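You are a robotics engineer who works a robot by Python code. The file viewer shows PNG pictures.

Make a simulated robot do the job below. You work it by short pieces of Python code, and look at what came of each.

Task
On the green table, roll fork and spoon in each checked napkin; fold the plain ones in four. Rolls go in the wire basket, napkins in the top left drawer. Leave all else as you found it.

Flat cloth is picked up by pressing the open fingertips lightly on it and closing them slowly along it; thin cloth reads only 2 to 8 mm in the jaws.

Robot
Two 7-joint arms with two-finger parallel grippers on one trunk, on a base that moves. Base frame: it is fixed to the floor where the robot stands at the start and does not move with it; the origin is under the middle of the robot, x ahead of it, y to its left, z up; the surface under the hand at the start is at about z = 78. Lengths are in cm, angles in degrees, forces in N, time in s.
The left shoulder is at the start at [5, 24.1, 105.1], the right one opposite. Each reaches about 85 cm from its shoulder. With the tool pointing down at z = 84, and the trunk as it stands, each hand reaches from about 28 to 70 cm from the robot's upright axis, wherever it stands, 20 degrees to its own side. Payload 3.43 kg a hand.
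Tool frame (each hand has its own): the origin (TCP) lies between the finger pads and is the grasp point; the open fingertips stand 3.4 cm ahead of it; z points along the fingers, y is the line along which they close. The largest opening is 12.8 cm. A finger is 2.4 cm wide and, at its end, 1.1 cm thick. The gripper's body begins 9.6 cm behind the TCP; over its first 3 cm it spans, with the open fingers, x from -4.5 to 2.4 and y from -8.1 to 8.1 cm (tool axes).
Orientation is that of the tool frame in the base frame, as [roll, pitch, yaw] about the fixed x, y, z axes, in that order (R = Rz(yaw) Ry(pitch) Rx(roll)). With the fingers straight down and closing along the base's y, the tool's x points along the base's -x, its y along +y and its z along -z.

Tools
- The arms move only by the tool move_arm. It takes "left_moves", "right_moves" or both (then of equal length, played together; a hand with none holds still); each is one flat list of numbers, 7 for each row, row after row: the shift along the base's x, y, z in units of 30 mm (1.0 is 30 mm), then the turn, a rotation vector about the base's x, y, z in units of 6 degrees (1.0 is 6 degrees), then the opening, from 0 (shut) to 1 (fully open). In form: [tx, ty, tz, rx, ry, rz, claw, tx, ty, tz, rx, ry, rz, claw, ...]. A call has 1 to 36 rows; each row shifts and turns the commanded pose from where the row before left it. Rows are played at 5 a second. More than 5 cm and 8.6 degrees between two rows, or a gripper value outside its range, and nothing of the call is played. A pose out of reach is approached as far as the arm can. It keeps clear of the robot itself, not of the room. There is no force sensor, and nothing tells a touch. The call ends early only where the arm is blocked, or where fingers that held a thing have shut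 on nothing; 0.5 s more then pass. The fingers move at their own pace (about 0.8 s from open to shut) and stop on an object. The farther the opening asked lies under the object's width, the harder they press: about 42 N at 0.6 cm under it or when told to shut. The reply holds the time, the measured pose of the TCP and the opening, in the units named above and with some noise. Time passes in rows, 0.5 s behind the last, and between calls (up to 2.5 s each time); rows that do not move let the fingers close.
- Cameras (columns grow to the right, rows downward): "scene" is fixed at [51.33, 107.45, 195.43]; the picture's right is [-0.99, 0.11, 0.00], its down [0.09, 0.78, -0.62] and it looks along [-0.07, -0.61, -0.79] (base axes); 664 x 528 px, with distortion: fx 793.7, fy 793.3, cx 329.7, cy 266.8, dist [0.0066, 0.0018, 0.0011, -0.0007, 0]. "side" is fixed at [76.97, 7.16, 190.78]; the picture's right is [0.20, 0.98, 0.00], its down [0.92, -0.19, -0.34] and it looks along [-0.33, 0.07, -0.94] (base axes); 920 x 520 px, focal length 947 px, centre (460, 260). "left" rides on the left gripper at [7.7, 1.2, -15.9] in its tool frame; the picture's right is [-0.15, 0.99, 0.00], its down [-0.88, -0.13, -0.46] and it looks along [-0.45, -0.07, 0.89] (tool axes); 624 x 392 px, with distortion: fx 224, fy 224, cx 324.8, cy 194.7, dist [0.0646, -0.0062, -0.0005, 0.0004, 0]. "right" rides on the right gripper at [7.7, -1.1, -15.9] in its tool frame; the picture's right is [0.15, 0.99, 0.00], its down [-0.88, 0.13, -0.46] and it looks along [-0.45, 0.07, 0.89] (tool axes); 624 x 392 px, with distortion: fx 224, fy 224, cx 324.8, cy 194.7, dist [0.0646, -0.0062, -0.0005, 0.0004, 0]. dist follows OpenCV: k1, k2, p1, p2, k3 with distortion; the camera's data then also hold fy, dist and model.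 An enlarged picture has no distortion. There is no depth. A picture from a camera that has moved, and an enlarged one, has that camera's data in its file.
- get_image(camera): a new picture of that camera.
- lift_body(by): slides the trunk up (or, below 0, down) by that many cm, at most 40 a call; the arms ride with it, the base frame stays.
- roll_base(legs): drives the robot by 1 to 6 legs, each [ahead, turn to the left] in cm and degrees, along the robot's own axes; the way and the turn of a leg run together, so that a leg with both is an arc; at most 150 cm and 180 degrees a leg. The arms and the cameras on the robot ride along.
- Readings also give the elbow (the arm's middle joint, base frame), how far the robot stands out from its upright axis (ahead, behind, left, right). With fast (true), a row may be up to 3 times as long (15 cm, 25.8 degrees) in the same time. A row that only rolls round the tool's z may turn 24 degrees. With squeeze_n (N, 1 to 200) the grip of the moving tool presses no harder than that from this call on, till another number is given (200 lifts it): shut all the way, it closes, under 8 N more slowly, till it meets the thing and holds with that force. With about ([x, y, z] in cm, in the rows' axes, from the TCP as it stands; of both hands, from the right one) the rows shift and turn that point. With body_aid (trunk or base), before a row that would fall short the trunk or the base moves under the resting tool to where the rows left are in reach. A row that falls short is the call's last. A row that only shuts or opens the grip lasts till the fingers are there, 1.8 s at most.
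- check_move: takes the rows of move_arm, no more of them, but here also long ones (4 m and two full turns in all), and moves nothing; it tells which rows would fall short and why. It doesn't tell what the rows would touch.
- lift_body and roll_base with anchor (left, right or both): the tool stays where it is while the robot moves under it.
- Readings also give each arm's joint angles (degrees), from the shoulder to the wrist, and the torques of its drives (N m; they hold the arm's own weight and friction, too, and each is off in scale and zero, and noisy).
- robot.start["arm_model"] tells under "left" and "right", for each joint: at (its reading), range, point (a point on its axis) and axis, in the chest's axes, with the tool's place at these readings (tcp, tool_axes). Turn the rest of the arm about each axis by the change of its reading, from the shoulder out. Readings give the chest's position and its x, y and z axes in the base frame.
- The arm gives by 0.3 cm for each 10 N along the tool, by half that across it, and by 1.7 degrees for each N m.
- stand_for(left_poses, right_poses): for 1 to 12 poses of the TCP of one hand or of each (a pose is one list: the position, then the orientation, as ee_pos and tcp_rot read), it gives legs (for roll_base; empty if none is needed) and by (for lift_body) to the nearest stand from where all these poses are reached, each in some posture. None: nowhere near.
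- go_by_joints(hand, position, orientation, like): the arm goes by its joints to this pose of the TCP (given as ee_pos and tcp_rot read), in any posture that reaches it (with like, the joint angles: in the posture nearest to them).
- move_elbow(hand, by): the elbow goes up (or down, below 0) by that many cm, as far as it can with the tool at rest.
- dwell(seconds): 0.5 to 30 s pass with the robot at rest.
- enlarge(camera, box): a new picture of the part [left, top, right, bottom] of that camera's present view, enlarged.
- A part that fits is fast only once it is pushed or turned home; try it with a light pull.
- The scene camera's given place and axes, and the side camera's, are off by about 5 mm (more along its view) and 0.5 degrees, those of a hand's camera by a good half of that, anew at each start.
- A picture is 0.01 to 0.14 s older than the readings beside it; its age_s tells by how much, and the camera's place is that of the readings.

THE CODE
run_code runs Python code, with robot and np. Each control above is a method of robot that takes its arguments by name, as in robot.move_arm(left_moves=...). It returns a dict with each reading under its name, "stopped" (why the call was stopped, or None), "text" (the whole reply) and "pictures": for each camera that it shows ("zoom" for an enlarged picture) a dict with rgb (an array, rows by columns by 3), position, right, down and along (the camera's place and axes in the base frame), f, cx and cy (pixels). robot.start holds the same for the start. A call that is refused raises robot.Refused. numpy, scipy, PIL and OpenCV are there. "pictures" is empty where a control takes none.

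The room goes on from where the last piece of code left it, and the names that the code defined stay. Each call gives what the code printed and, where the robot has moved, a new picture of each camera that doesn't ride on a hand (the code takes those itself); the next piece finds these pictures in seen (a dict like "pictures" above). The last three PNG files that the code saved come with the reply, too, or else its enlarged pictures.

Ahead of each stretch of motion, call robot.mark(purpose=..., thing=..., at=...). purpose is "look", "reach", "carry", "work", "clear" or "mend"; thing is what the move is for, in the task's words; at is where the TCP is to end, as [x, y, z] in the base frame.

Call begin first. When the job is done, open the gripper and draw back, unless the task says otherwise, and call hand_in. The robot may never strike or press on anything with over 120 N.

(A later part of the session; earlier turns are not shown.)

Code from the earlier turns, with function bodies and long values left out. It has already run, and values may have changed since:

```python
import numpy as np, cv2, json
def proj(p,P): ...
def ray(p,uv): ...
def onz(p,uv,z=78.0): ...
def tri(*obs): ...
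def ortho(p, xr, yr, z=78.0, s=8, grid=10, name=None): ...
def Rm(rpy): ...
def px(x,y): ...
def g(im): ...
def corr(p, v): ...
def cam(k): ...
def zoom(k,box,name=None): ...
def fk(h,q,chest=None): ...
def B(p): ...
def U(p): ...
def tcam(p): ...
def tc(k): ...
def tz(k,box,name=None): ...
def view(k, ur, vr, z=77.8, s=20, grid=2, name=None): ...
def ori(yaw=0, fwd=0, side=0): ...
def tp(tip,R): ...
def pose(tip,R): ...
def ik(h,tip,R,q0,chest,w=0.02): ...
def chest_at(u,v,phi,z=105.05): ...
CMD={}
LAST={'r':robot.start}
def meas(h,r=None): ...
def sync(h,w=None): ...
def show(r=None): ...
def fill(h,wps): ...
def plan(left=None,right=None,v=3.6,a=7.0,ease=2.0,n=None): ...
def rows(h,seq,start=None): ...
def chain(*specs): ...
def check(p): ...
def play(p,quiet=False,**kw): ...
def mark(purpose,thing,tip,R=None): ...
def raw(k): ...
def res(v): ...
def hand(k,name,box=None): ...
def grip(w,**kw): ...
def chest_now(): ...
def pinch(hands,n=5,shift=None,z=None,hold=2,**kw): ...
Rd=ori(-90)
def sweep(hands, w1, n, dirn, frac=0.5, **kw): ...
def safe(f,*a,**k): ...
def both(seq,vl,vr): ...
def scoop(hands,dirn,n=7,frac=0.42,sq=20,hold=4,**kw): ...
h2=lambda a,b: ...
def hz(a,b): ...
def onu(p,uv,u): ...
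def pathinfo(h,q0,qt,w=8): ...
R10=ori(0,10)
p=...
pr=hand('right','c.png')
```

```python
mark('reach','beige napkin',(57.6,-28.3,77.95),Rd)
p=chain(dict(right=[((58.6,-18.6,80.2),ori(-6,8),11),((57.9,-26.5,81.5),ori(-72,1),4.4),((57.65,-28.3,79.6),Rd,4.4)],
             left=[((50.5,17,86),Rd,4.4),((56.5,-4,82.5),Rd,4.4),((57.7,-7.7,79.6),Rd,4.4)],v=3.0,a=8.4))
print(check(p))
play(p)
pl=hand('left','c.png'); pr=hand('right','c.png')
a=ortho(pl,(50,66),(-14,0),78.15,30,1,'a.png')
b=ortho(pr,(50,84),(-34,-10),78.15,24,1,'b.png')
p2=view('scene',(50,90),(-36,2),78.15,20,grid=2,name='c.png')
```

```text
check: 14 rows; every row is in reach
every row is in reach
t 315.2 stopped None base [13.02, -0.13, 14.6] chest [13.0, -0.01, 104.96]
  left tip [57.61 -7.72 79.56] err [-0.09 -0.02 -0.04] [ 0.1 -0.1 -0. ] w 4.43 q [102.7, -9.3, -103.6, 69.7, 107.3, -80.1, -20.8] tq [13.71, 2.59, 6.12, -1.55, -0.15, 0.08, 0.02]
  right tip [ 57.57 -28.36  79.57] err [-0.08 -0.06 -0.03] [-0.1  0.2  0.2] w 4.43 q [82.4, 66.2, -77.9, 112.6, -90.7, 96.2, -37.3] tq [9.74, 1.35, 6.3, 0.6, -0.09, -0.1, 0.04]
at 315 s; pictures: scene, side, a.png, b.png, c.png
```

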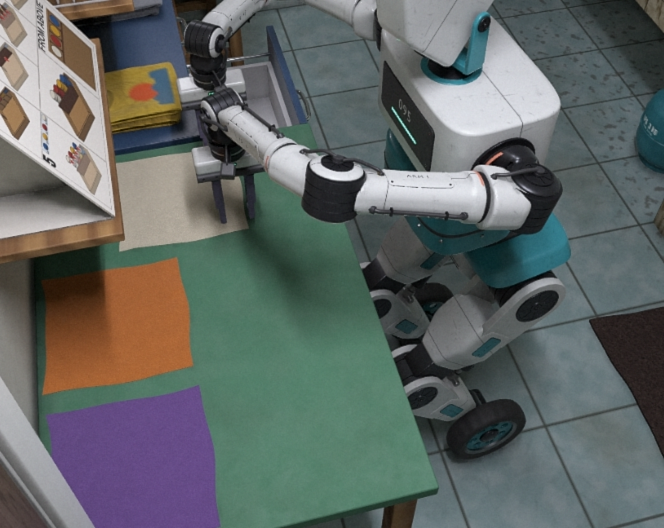

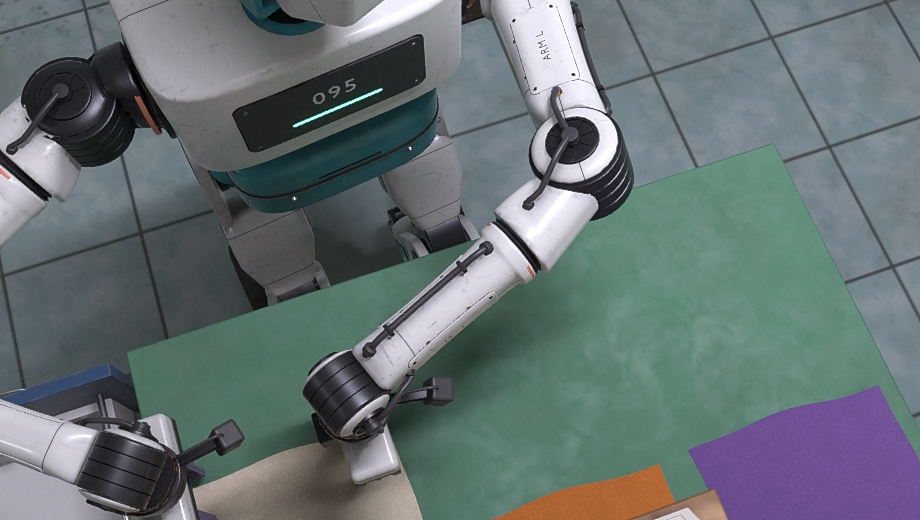

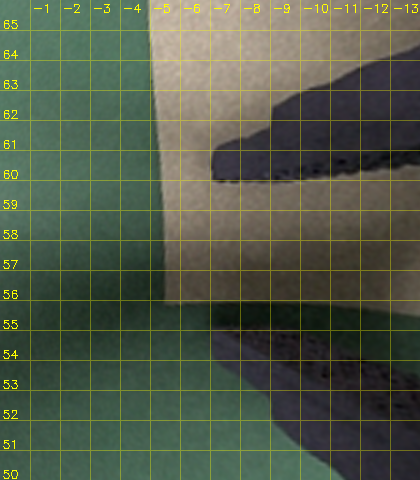

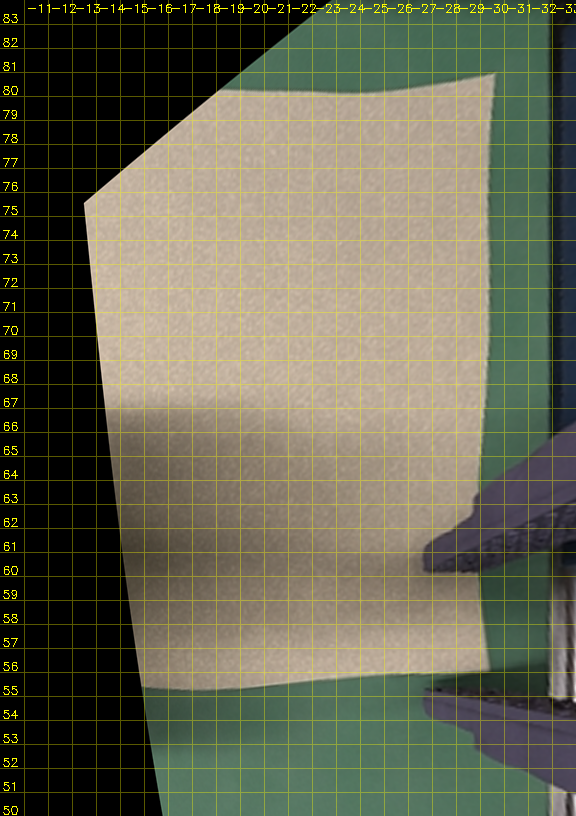

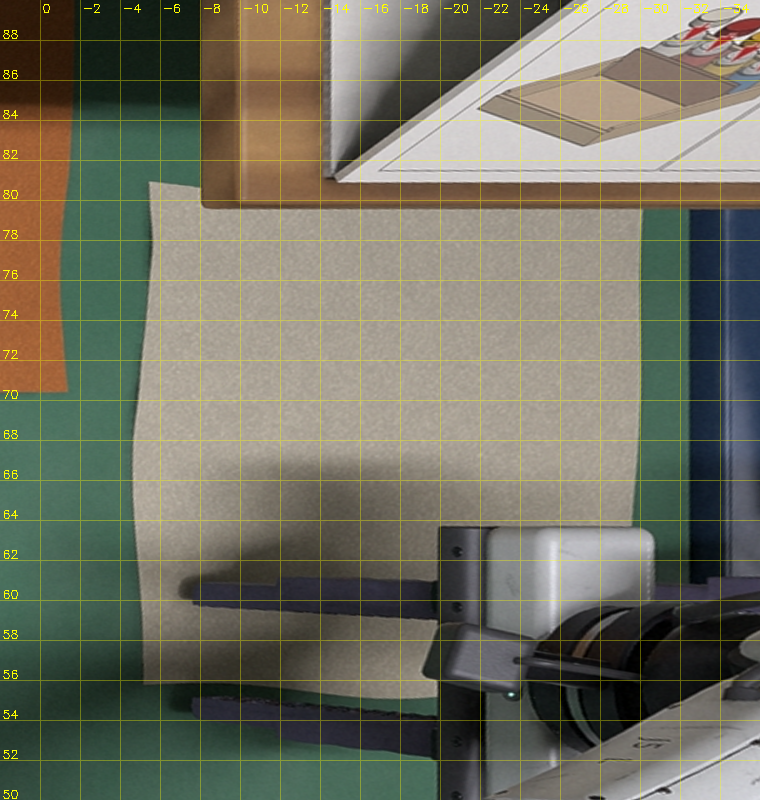

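```python
p=chain(dict(left=[((57.8,-7.4,78.5),Rd,4.4)],right=[((57.85,-28.25,78.5),Rd,4.4)],n=1),
        dict(left=[((57.8,-7.4,77.88),Rd,4.4)],right=[((57.85,-28.25,77.9),Rd,4.4)],n=2))
play(p,quiet=True)
scoop(['left','right'],np.array([1.,0,0]))
r=LAST['r']
if min(r['left_grip_width'],r['right_grip_width'])>0.1:
    mark('work','beige napkin',(57.4,-28.4,78.8),ori(-90,-10))
    seq=[(58.5,78.9,0),(50,81.5,0),(43,85,0)]
    p=chain(dict(left=[((u,-7.25,z),ori(-90,f),0) for u,z,f in seq],right=[((u,-28.4,z),ori(-90,f),0) for u,z,f in seq],v=1.6),
            dict(left=[((45,-7.25,86),ori(-90,-2),0),((48.6,-7.25,86.1),ori(-90,-6),0)],right=[((45,-28.4,86),ori(-90,-2),0),((48.6,-28.4,86.1),ori(-90,-6),0)],v=1.3))
    print(check(p))
    play(p,squeeze_n=20)
    pl=hand('left','c.png'); pr=hand('right','c.png')
    p2=view('scene',(40,72),(-36,2),78.15,22,grid=2,name='a.png')
    p3=view('side',(40,72),(-36,2),78.15,22,grid=2,name='b.png')
```

```text
t 318.6 stopped None base [13.02, -0.13, 14.6] chest [12.93, 0.01, 104.97]
  left tip [59.53 -7.43 78.09] err [-0.12 -0.03  0.15] [ 0.1 -0.4  0.1] w 0.22 q [100.7, -10.7, -105.3, 64.6, 106.8, -79.3, -24.3] tq [12.16, 2.06, 4.34, -1.34, -0.17, 0.02, 0.0]
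  right tip [ 59.62 -28.23  78.14] err [-0.08  0.02  0.18] [-0.1  0.2  0.3] w 0.22 q [80.9, 63.4, -78.5, 107.7, -92.7, 94.6, -39.8] tq [9.48, 0.36, 5.53, 0.33, -0.01, -0.14, -0.06]
check: 21 rows; every row is in reach
every row is in reach
t 323.2 stopped None base [13.02, -0.13, 14.6] chest [13.0, 0.0, 104.88]
  left tip [48.57 -7.28 86.07] err [-0.03 -0.03 -0.03] [ 0.1 -0.4  0.1] w 0.22 q [110.5, -4.4, -96.9, 84.8, 116.8, -85.0, -10.4] tq [12.49, 3.52, 6.18, -2.11, -0.1, -0.61, -0.05]
  right tip [ 48.58 -28.38  86.13] err [-0.02  0.02  0.03] [-0.1  0.1  0.2] w 0.22 q [91.2, 72.3, -74.5, 124.5, -74.6, 106.5, -28.6] tq [7.62, -0.26, 5.47, -0.76, -0.1, 0.38, -0.06]
at 323 s; pictures: scene, side, c.png, a.png, b.png
```

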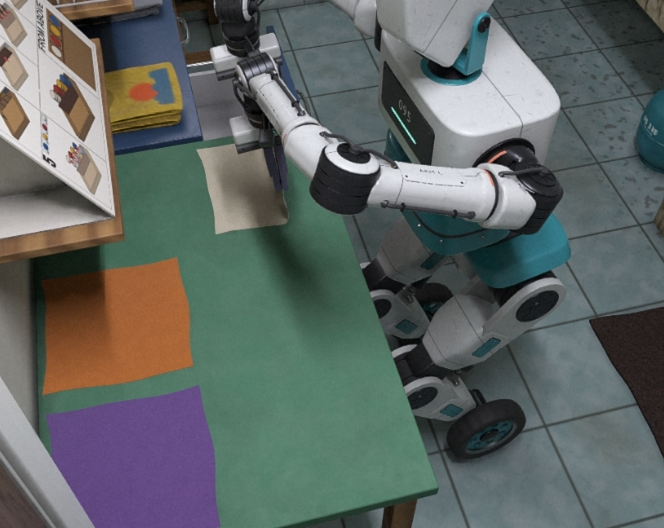

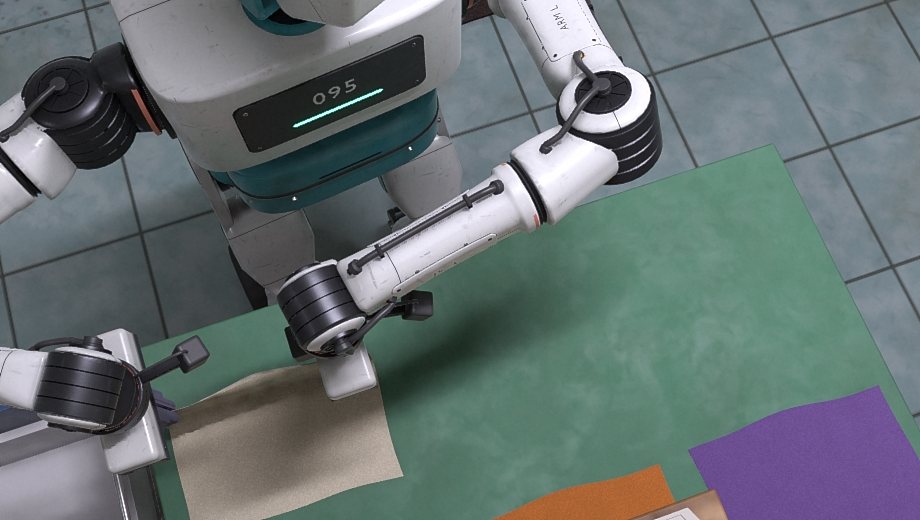

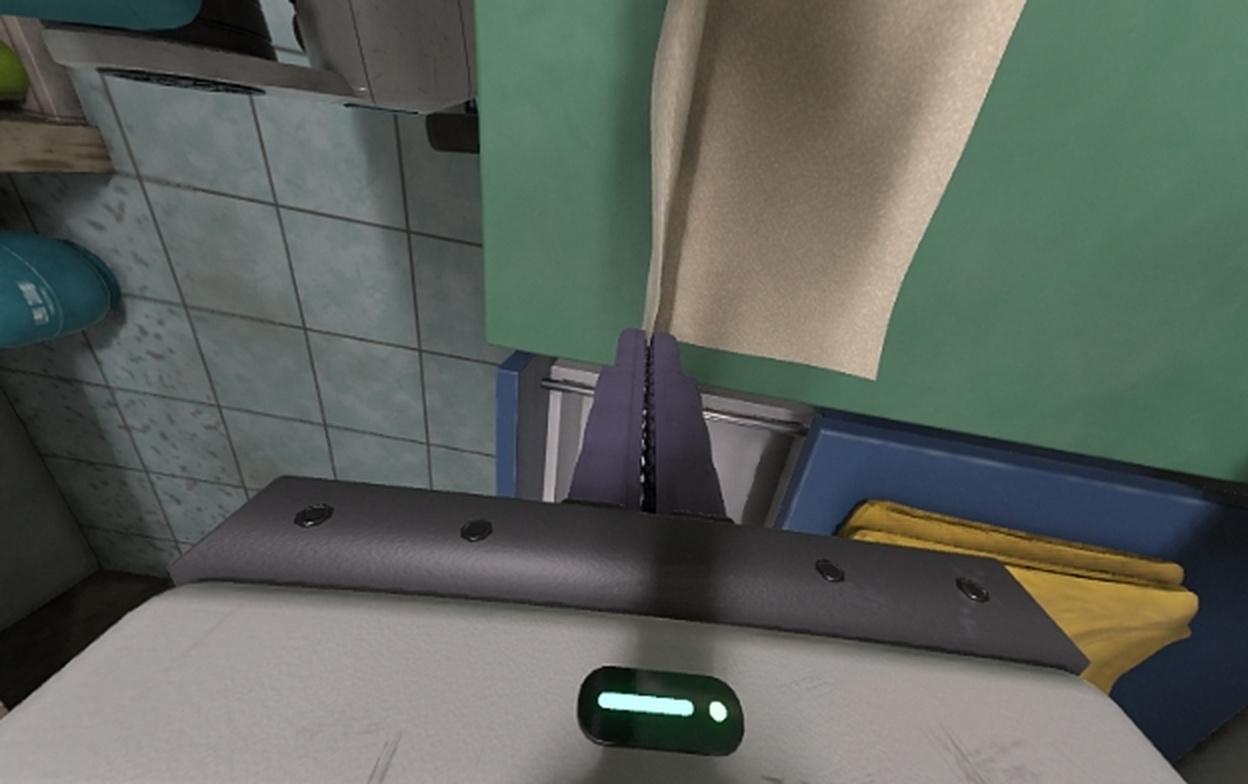

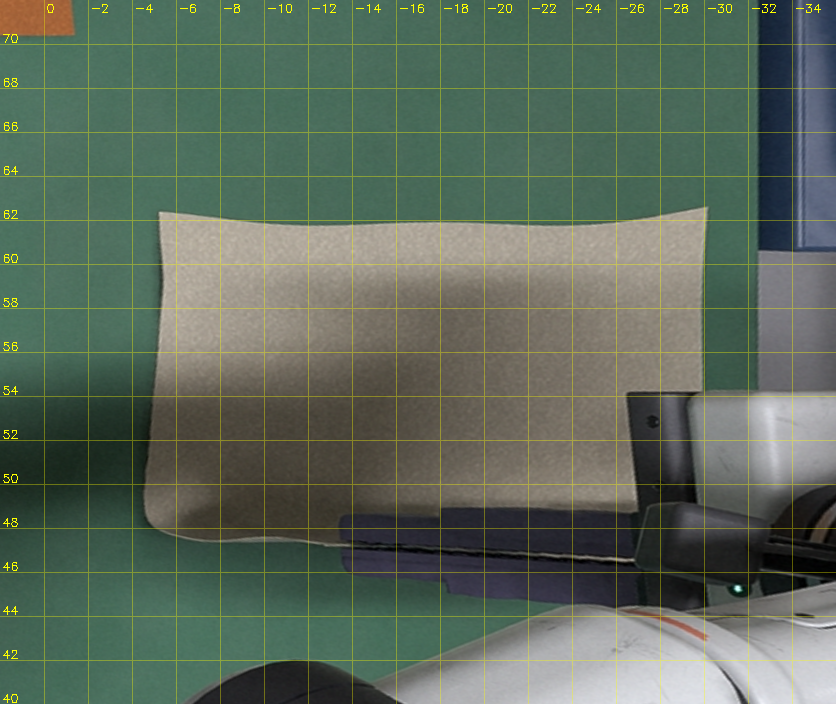

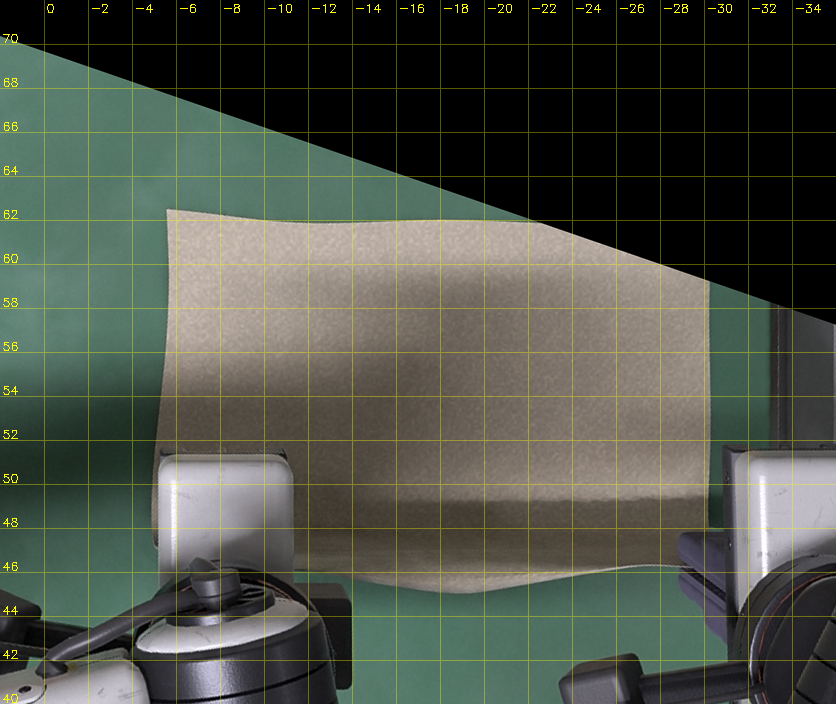

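```python
def fold_end(ul,ur,vl,vr,u0=None):
    seq=[(-5.8,84.8,-9),(-2.5,82,-11),(-0.4,79.7,-11),(0,78.9,-10)]
    return chain(dict(left=[((ul+d,vl,z),ori(-90,f),0) for d,z,f in seq],right=[((ur+d,vr,z),ori(-90,f),0) for d,z,f in seq],v=1.1))
def brush(ul,ur,vl,vr,z=78.7):
    return chain(dict(left=[((ul+0.1,vl,z+0.12),ori(-90,-8),2.4)],right=[((ur+0.1,vr,z+0.12),ori(-90,-8),2.4)],n=1),
        dict(left=[((ul+1.2,vl,z+0.05),ori(-90,-5),2.4)],right=[((ur+1.2,vr,z+0.05),ori(-90,-5),2.4)],n=4),
        dict(left=[((ul+5.4,vl,z-0.1),Rd,2.4)],right=[((ur+5.4,vr,z-0.1),Rd,2.4)],n=5),
        dict(left=[((ul+5.6,vl,z+2),Rd,2.4)],right=[((ur+5.6,vr,z+2),Rd,2.4)],n=1))
p=fold_end(58.3,58.4,-7.4,-28.5)
print(check(p))
play(p,squeeze_n=20)
p2=view('scene',(40,72),(-36,2),78.15,22,grid=2,name='a.png')
mark('clear','beige napkin',(64,-28.5,80.7),Rd)
p=brush(58.3,58.4,-7.4,-28.5)
print(check(p))
play(p)
pl=hand('left','c.png'); pr=hand('right','c.png')
p2=view('side',(40,72),(-36,2),78.3,22,grid=2,name='b.png')
```

```text
check: 14 rows; every row is in reach
every row is in reach
t 326.7 stopped None base [13.02, -0.13, 14.6] chest [13.0, 0.0, 104.93]
  left tip [58.32 -7.45 78.91] err [ 0.02 -0.05  0.01] [-0.1 -0.  -0. ] w 0.22 q [97.7, -14.3, -102.7, 51.5, 113.4, -88.7, -33.2] tq [14.0, 1.45, 4.63, -1.88, -0.08, -0.52, -0.08]
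  right tip [ 58.31 -28.52  78.9 ] err [-0.09 -0.02  0.  ] [-0.2  0.1  0.1] w 0.22 q [82.9, 59.5, -79.7, 99.4, -85.6, 101.8, -42.8] tq [11.54, 1.61, 6.54, 0.6, -0.09, 0.39, -0.02]
check: 11 rows; every row is in reach
every row is in reach
t 329.3 stopped None base [13.02, -0.13, 14.6] chest [13.01, 0.0, 104.9]
  left tip [63.82 -7.36 80.69] err [-0.08  0.04 -0.01] [-0.1 -0.2  0. ] w 2.41 q [100.7, -15.4, -104.0, 48.4, 108.9, -84.4, -35.1] tq [13.81, 1.7, 4.74, -2.3, -0.08, -0.06, -0.01]
  right tip [ 63.92 -28.51  80.7 ] err [-0.08 -0.01  0.  ] [-0.1 -0.   0.1] w 2.41 q [84.7, 58.0, -77.9, 96.9, -92.0, 98.0, -44.9] tq [12.62, -0.03, 6.84, 0.78, 0.04, 0.07, 0.04]
at 329 s; pictures: scene, side, a.png, c.png, b.png
```

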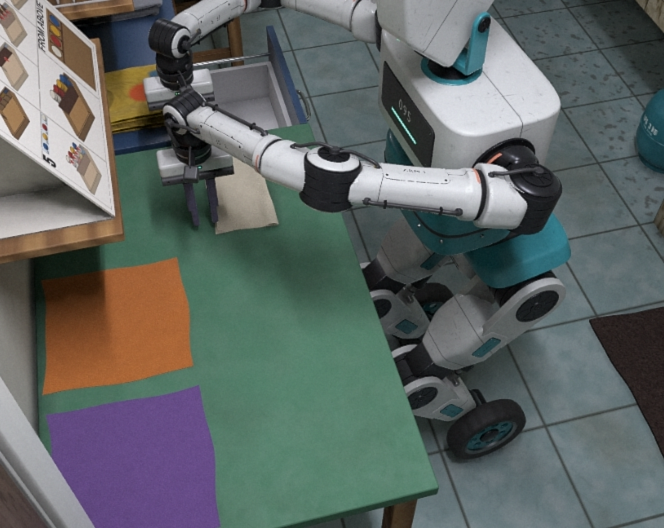

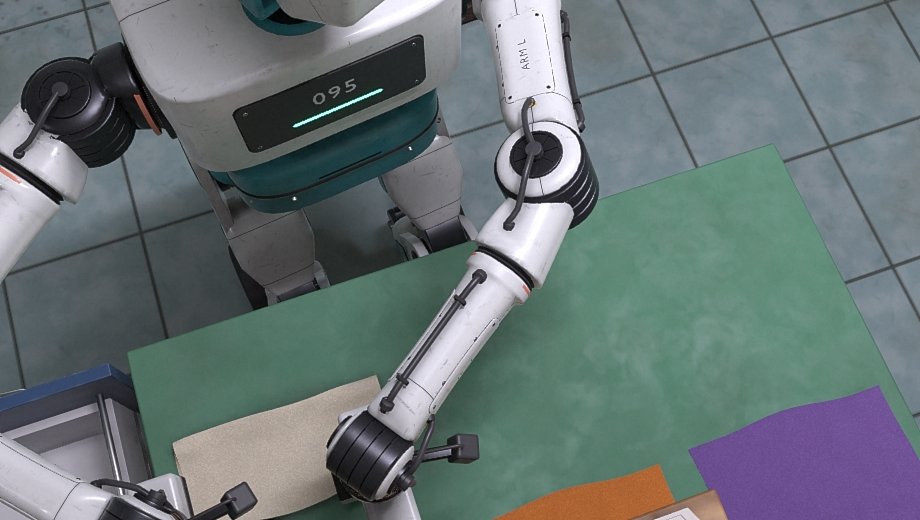

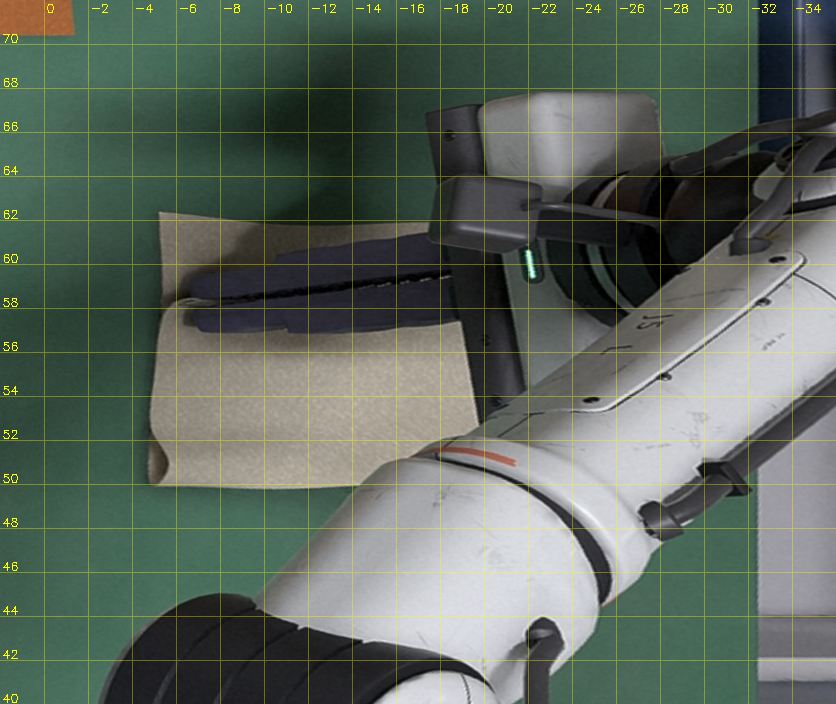

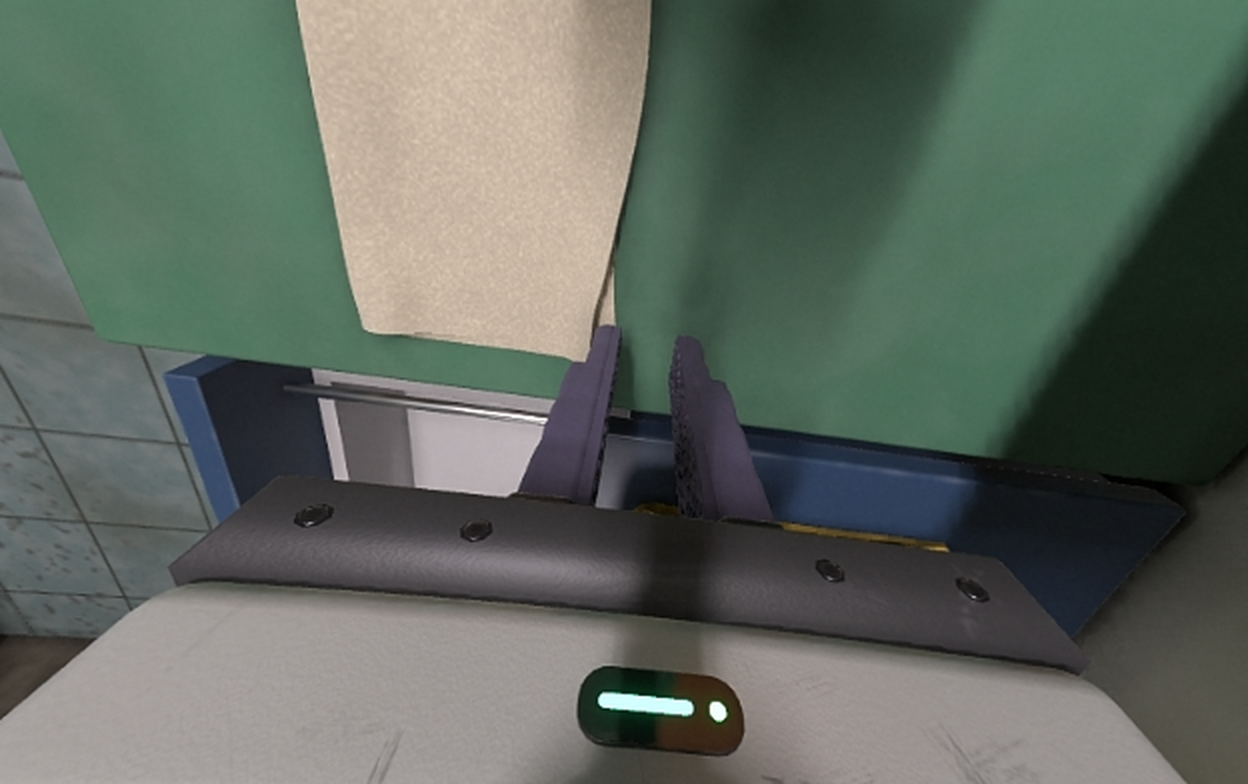

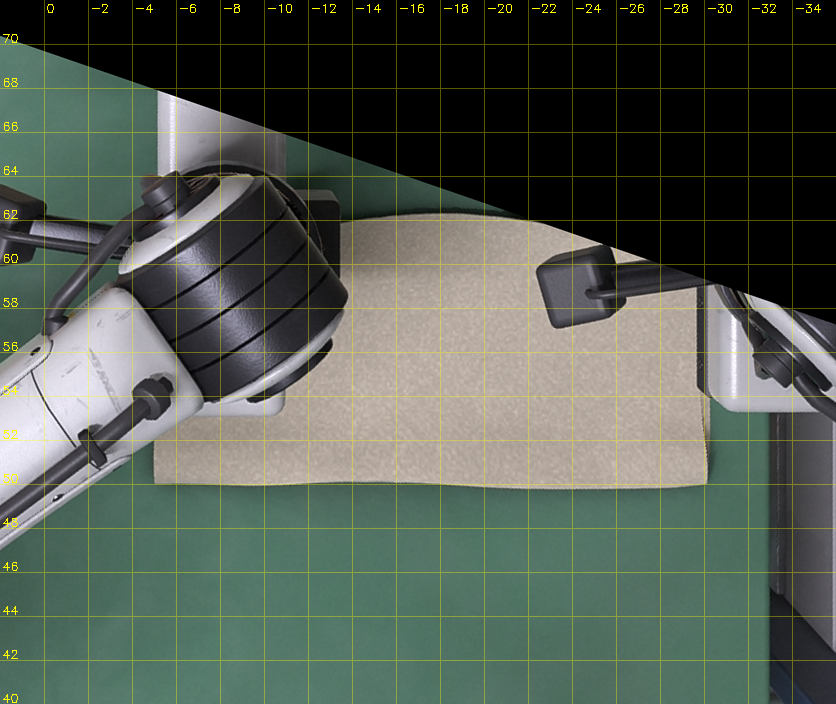

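```python
print(ori(0,0,5)[:,2], ori(0,0,5)[:,1])
mark('reach','beige napkin',(56.0,-28.45,78.0),ori(0))
p=chain(dict(right=[((62.5,-28.5,81.8),ori(-78),3),((57,-28.45,81.8),ori(-12),4.4),((56.0,-28.45,80.3),ori(0),4.4)],
             left=[((63,-5,82.5),ori(-80),3),((61,10,85),ori(-20,4),8),((62,13,85),ori(0,8),10)],v=3.0,a=8.4))
print(check(p))
play(p)
pr=hand('right','c.png')
b=ortho(pr,(46,68),(-34,-2),78.2,30,1,'b.png')
p2=view('scene',(46,68),(-34,-2),78.2,30,grid=1,name='a.png')
```

```text
[ 0.          0.08715574 -0.9961947 ] [0.         0.9961947  0.08715574]
check: 15 rows; every row is in reach
every row is in reach
t 332.9 stopped None base [13.02, -0.13, 14.6] chest [13.0, 0.0, 104.92]
  left tip [61.92 13.03 84.97] err [-0.08  0.03 -0.03] [ 0.1 -0.1  0.1] w 10.04 q [118.0, 22.8, -115.0, 93.5, 108.5, -72.0, 57.2] tq [13.0, -0.6, 6.18, -2.74, -0.09, -0.02, -0.07]
  right tip [ 55.9  -28.39  80.32] err [-0.1   0.06  0.02] [-0.1 -0.1  0.2] w 4.43 q [83.8, 68.5, -78.1, 116.8, -89.4, 96.5, -125.4] tq [9.49, 0.61, 6.5, 0.09, 0.03, 0.04, 0.02]
at 333 s; pictures: scene, side, c.png, b.png, a.png
```

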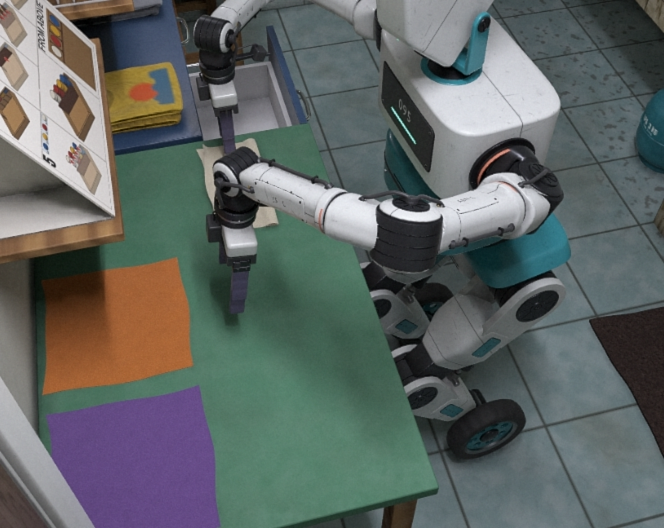

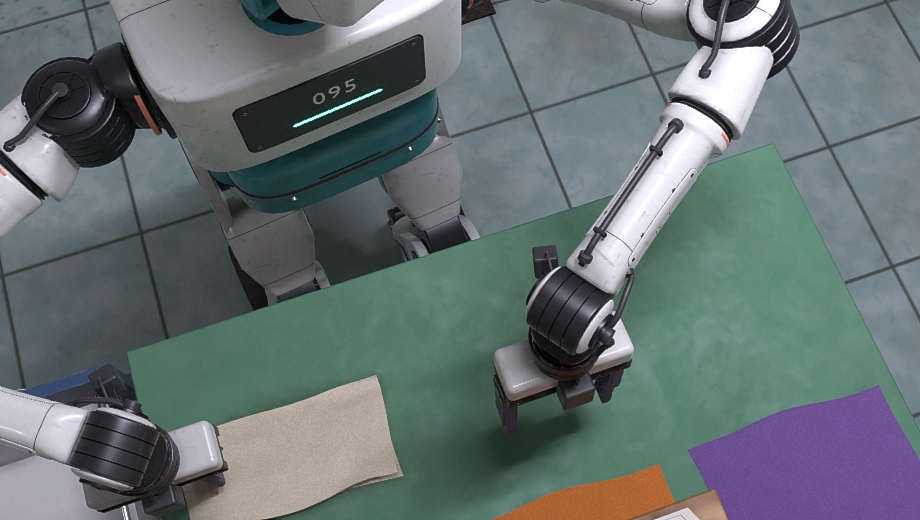

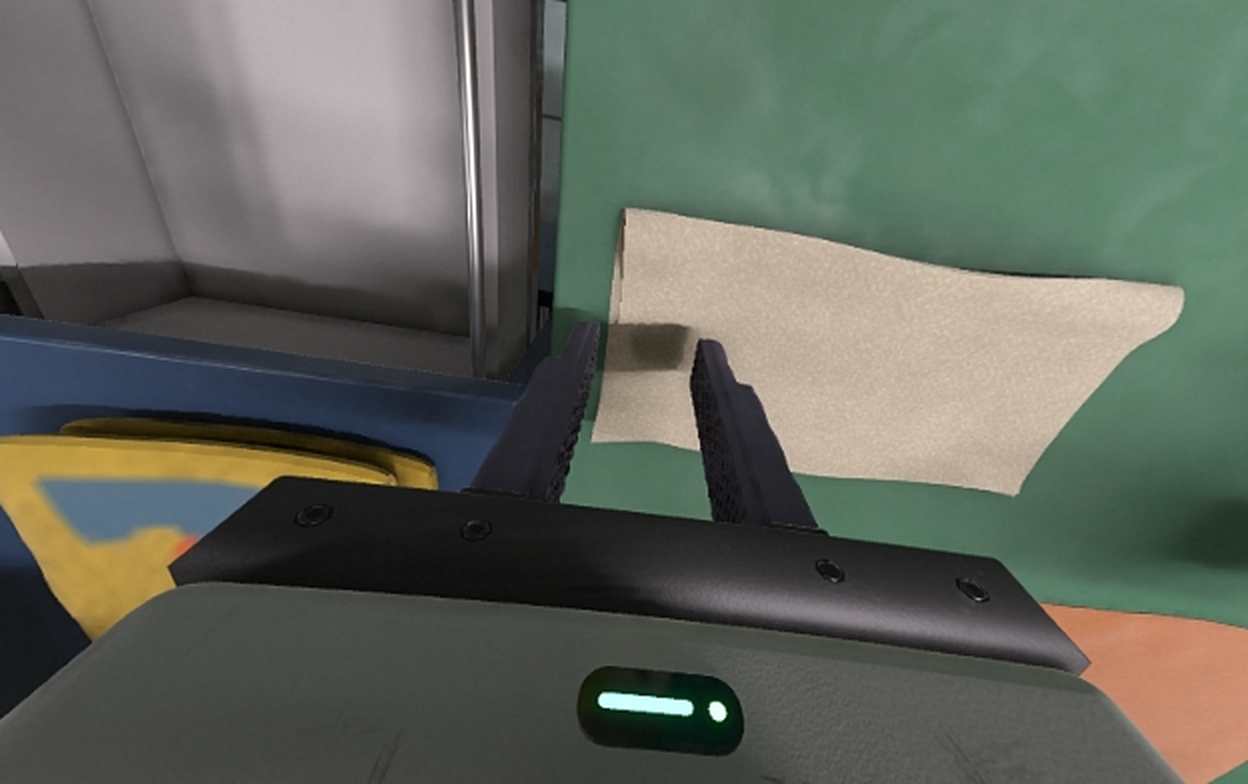

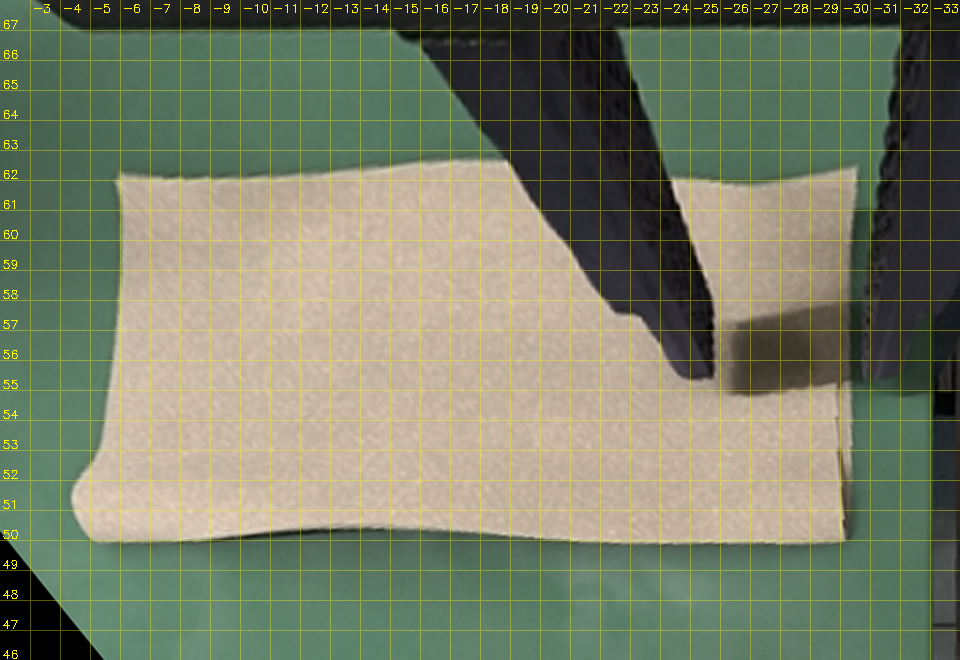

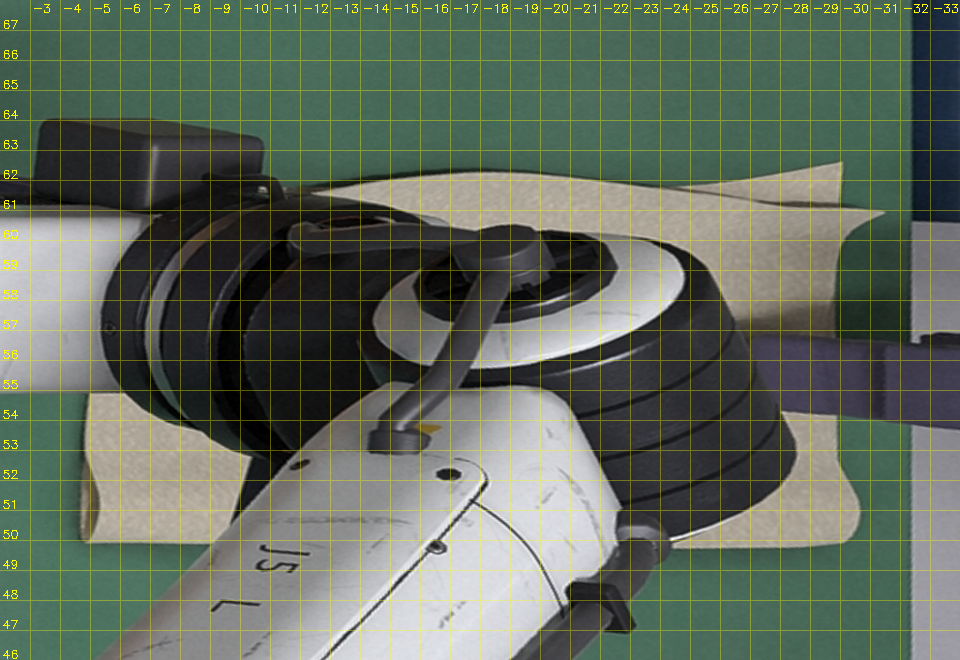

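```python
Rs=ori(0,0,1.3)
p=chain(dict(right=[((55.9,-28.6,78.7),Rs,4.4)],n=2),dict(right=[((55.9,-28.6,77.97),Rs,4.4)],n=2))
play(p)
hand('right','c.png',box=(270,140,390,215))
```

```text
t 333.9 stopped None base [13.02, -0.13, 14.6] chest [12.98, 0.0, 104.92]
  left tip [61.9  13.   84.97] err [-0.1   0.   -0.03] [ 0.1 -0.1  0. ] w 10.04 q [117.9, 22.7, -115.0, 93.5, 108.5, -72.0, 57.2] tq [13.51, 0.18, 6.15, -2.7, -0.17, 0.08, -0.01]
  right tip [ 55.85 -28.6   78.1 ] err [-0.05  0.    0.13] [ 0.1 -0.1  0.2] w 4.39 q [80.7, 70.1, -78.9, 116.8, -91.0, 92.4, -127.1] tq [7.33, 1.21, 5.56, 0.55, -0.16, -0.28, -0.03]
at 334 s; pictures: scene, side, c.png
```

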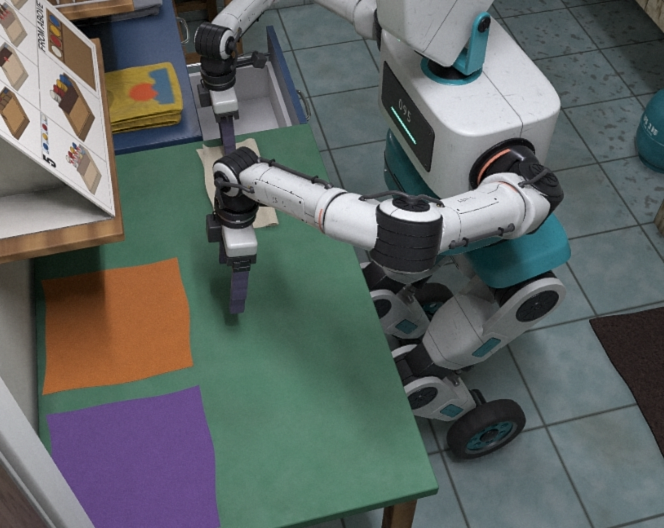

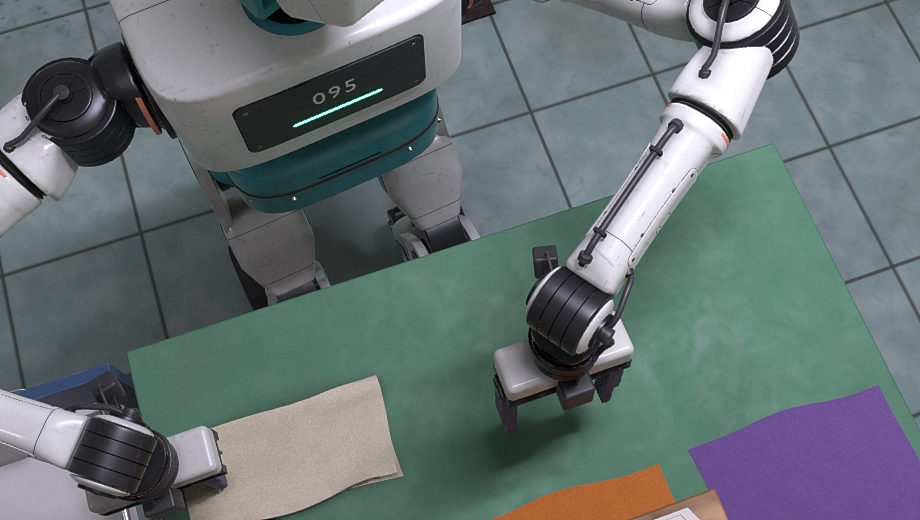

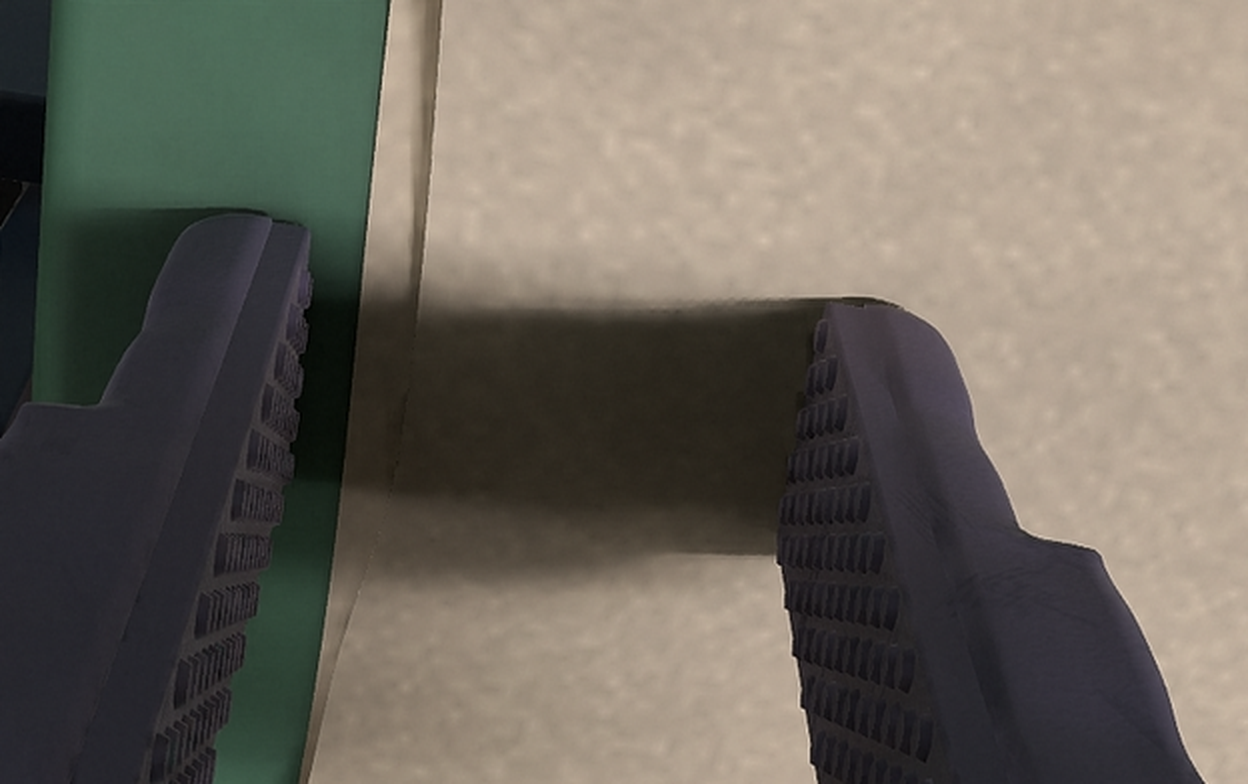

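```python
scoop(['right'],np.array([0,1.,0]))
hand('right','c.png',box=(250,70,400,230))
tz('side',(150,370,420,520),'b.png')
print(CMD['right'][0])
```

```text
t 336.1 stopped None base [13.02, -0.13, 14.6] chest [12.98, 0.0, 104.92]
  left tip [61.91 13.   84.97] err [-0.09  0.   -0.03] [ 0.1 -0.1  0. ] w 10.04 q [118.0, 22.7, -115.0, 93.5, 108.5, -72.0, 57.2] tq [13.32, 0.33, 6.27, -2.56, -0.17, 0.05, 0.0]
  right tip [ 55.85 -26.83  78.16] err [-0.05 -0.08  0.13] [-0.1 -0.5 -0. ] w 0.4 q [80.8, 67.4, -78.8, 117.6, -91.6, 92.8, -123.5] tq [8.57, 1.03, 5.56, 0.43, 0.1, -0.3, -0.06]
[ 55.9   -26.752  78.03 ]
at 336 s; pictures: scene, side, c.png, b.png
```

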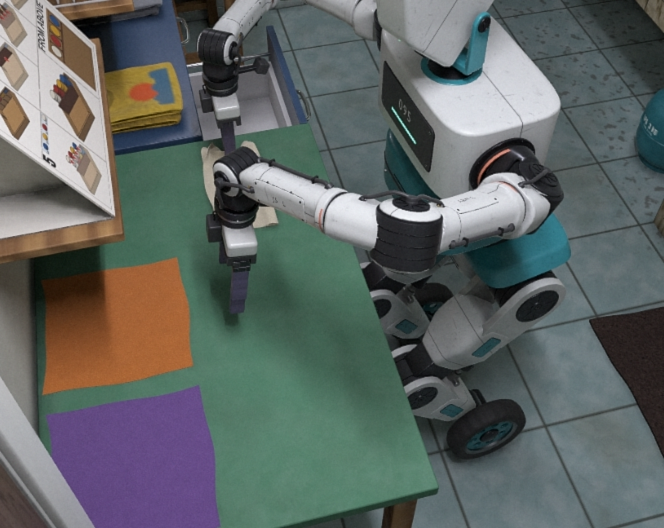

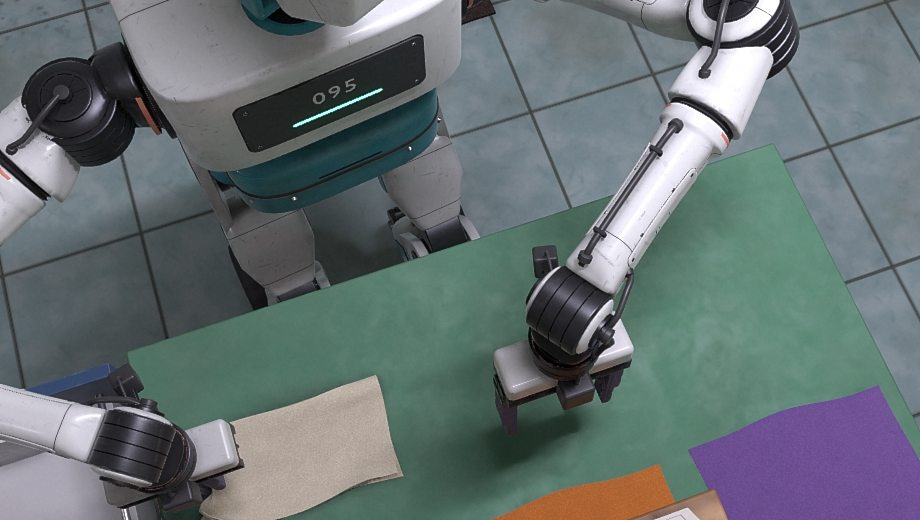

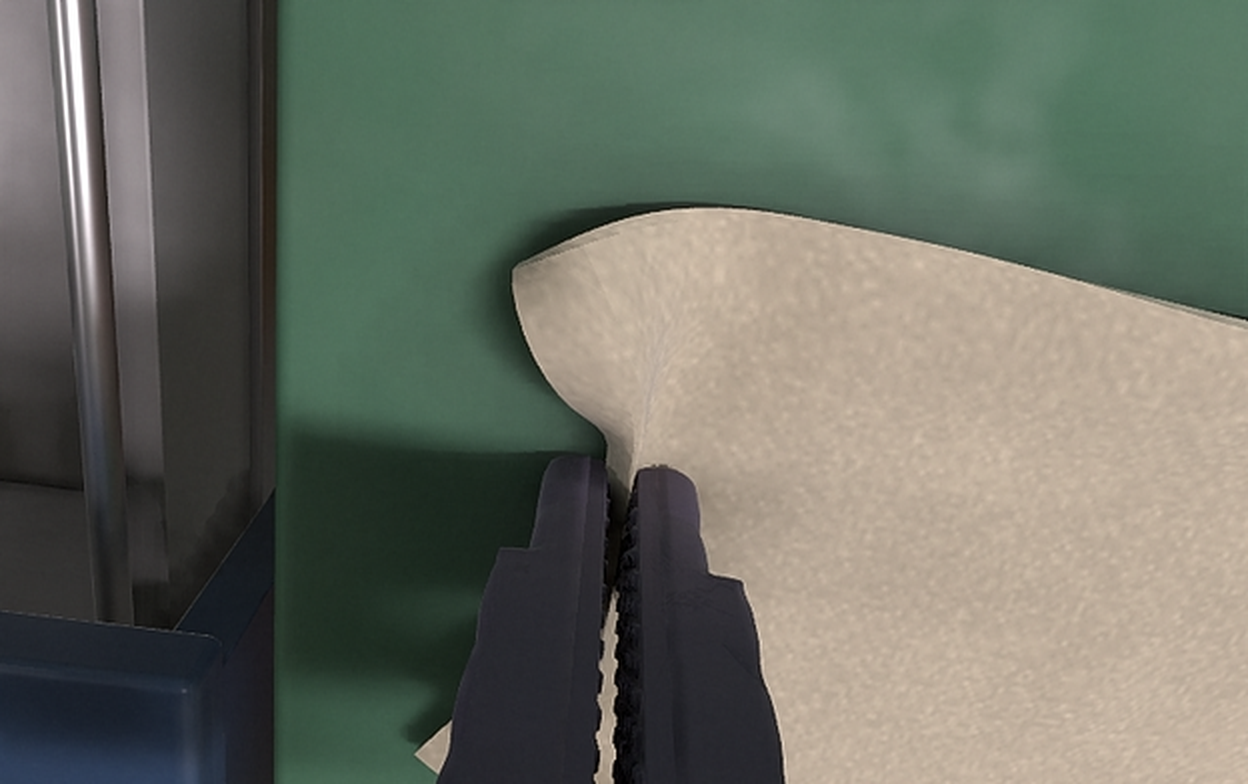

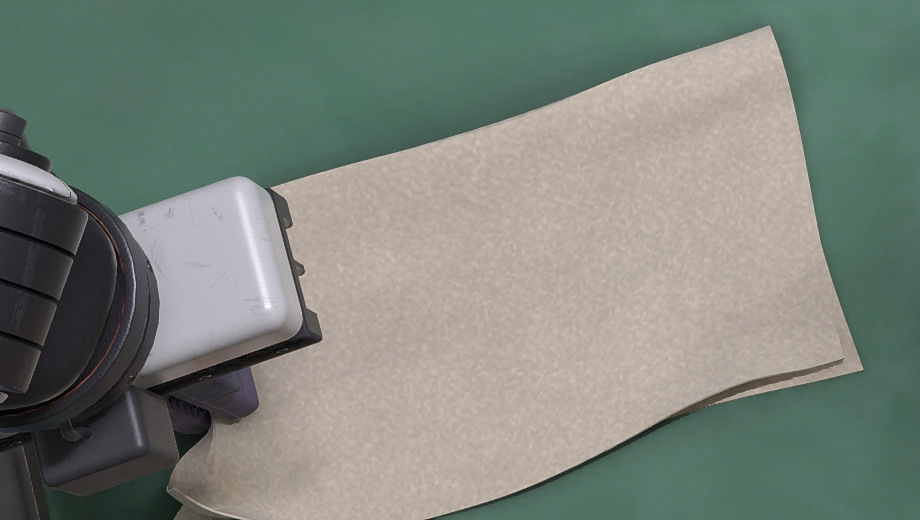

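```python
mark('work','beige napkin',(56,-9.4,79.1),ori(0,0,-10))
p=chain(dict(right=[((55.9,-26.2,79.8),ori(0,0,-1),0),((55.9,-23.2,83.8),ori(0,0,-5),0),((55.9,-19,86.2),ori(0,0,-9),0),((55.9,-15.3,85.2),ori(0,0,-12),0)],
             left=[((62.3,14,85),ori(0,8),10),((63,16,85),ori(0,9),11),((64,18,85),ori(0,10),12),((65,19,85),ori(0,10),12.6)],v=1.2))
print(check(p))
play(p,squeeze_n=20)
pr=hand('right','c.png')
tz('side',(200,330,460,520),'b.png')
tz('scene',(180,130,310,250),'a.png')
```

```text
check: 16 rows; every row is in reach
every row is in reach
t 339.7 stopped None base [13.02, -0.13, 14.6] chest [13.0, 0.0, 104.96]
  left tip [64.87 19.05 85.02] err [-0.13  0.05  0.02] [ 0.1  0.3 -0.1] w 12.56 q [117.1, 29.0, -116.7, 90.1, 106.6, -71.7, 48.1] tq [13.4, -1.04, 6.48, -2.54, -0.13, 0.06, -0.02]
  right tip [ 55.82 -15.26  85.18] err [-0.08  0.04 -0.02] [ 0.1 -0.1 -0.1] w 0.4 q [103.0, 36.2, -93.2, 108.4, -81.1, 102.5, -101.4] tq [12.25, -0.21, 6.42, -0.23, -0.09, 0.17, -0.01]
at 340 s; pictures: scene, side, c.png, b.png, a.png
```

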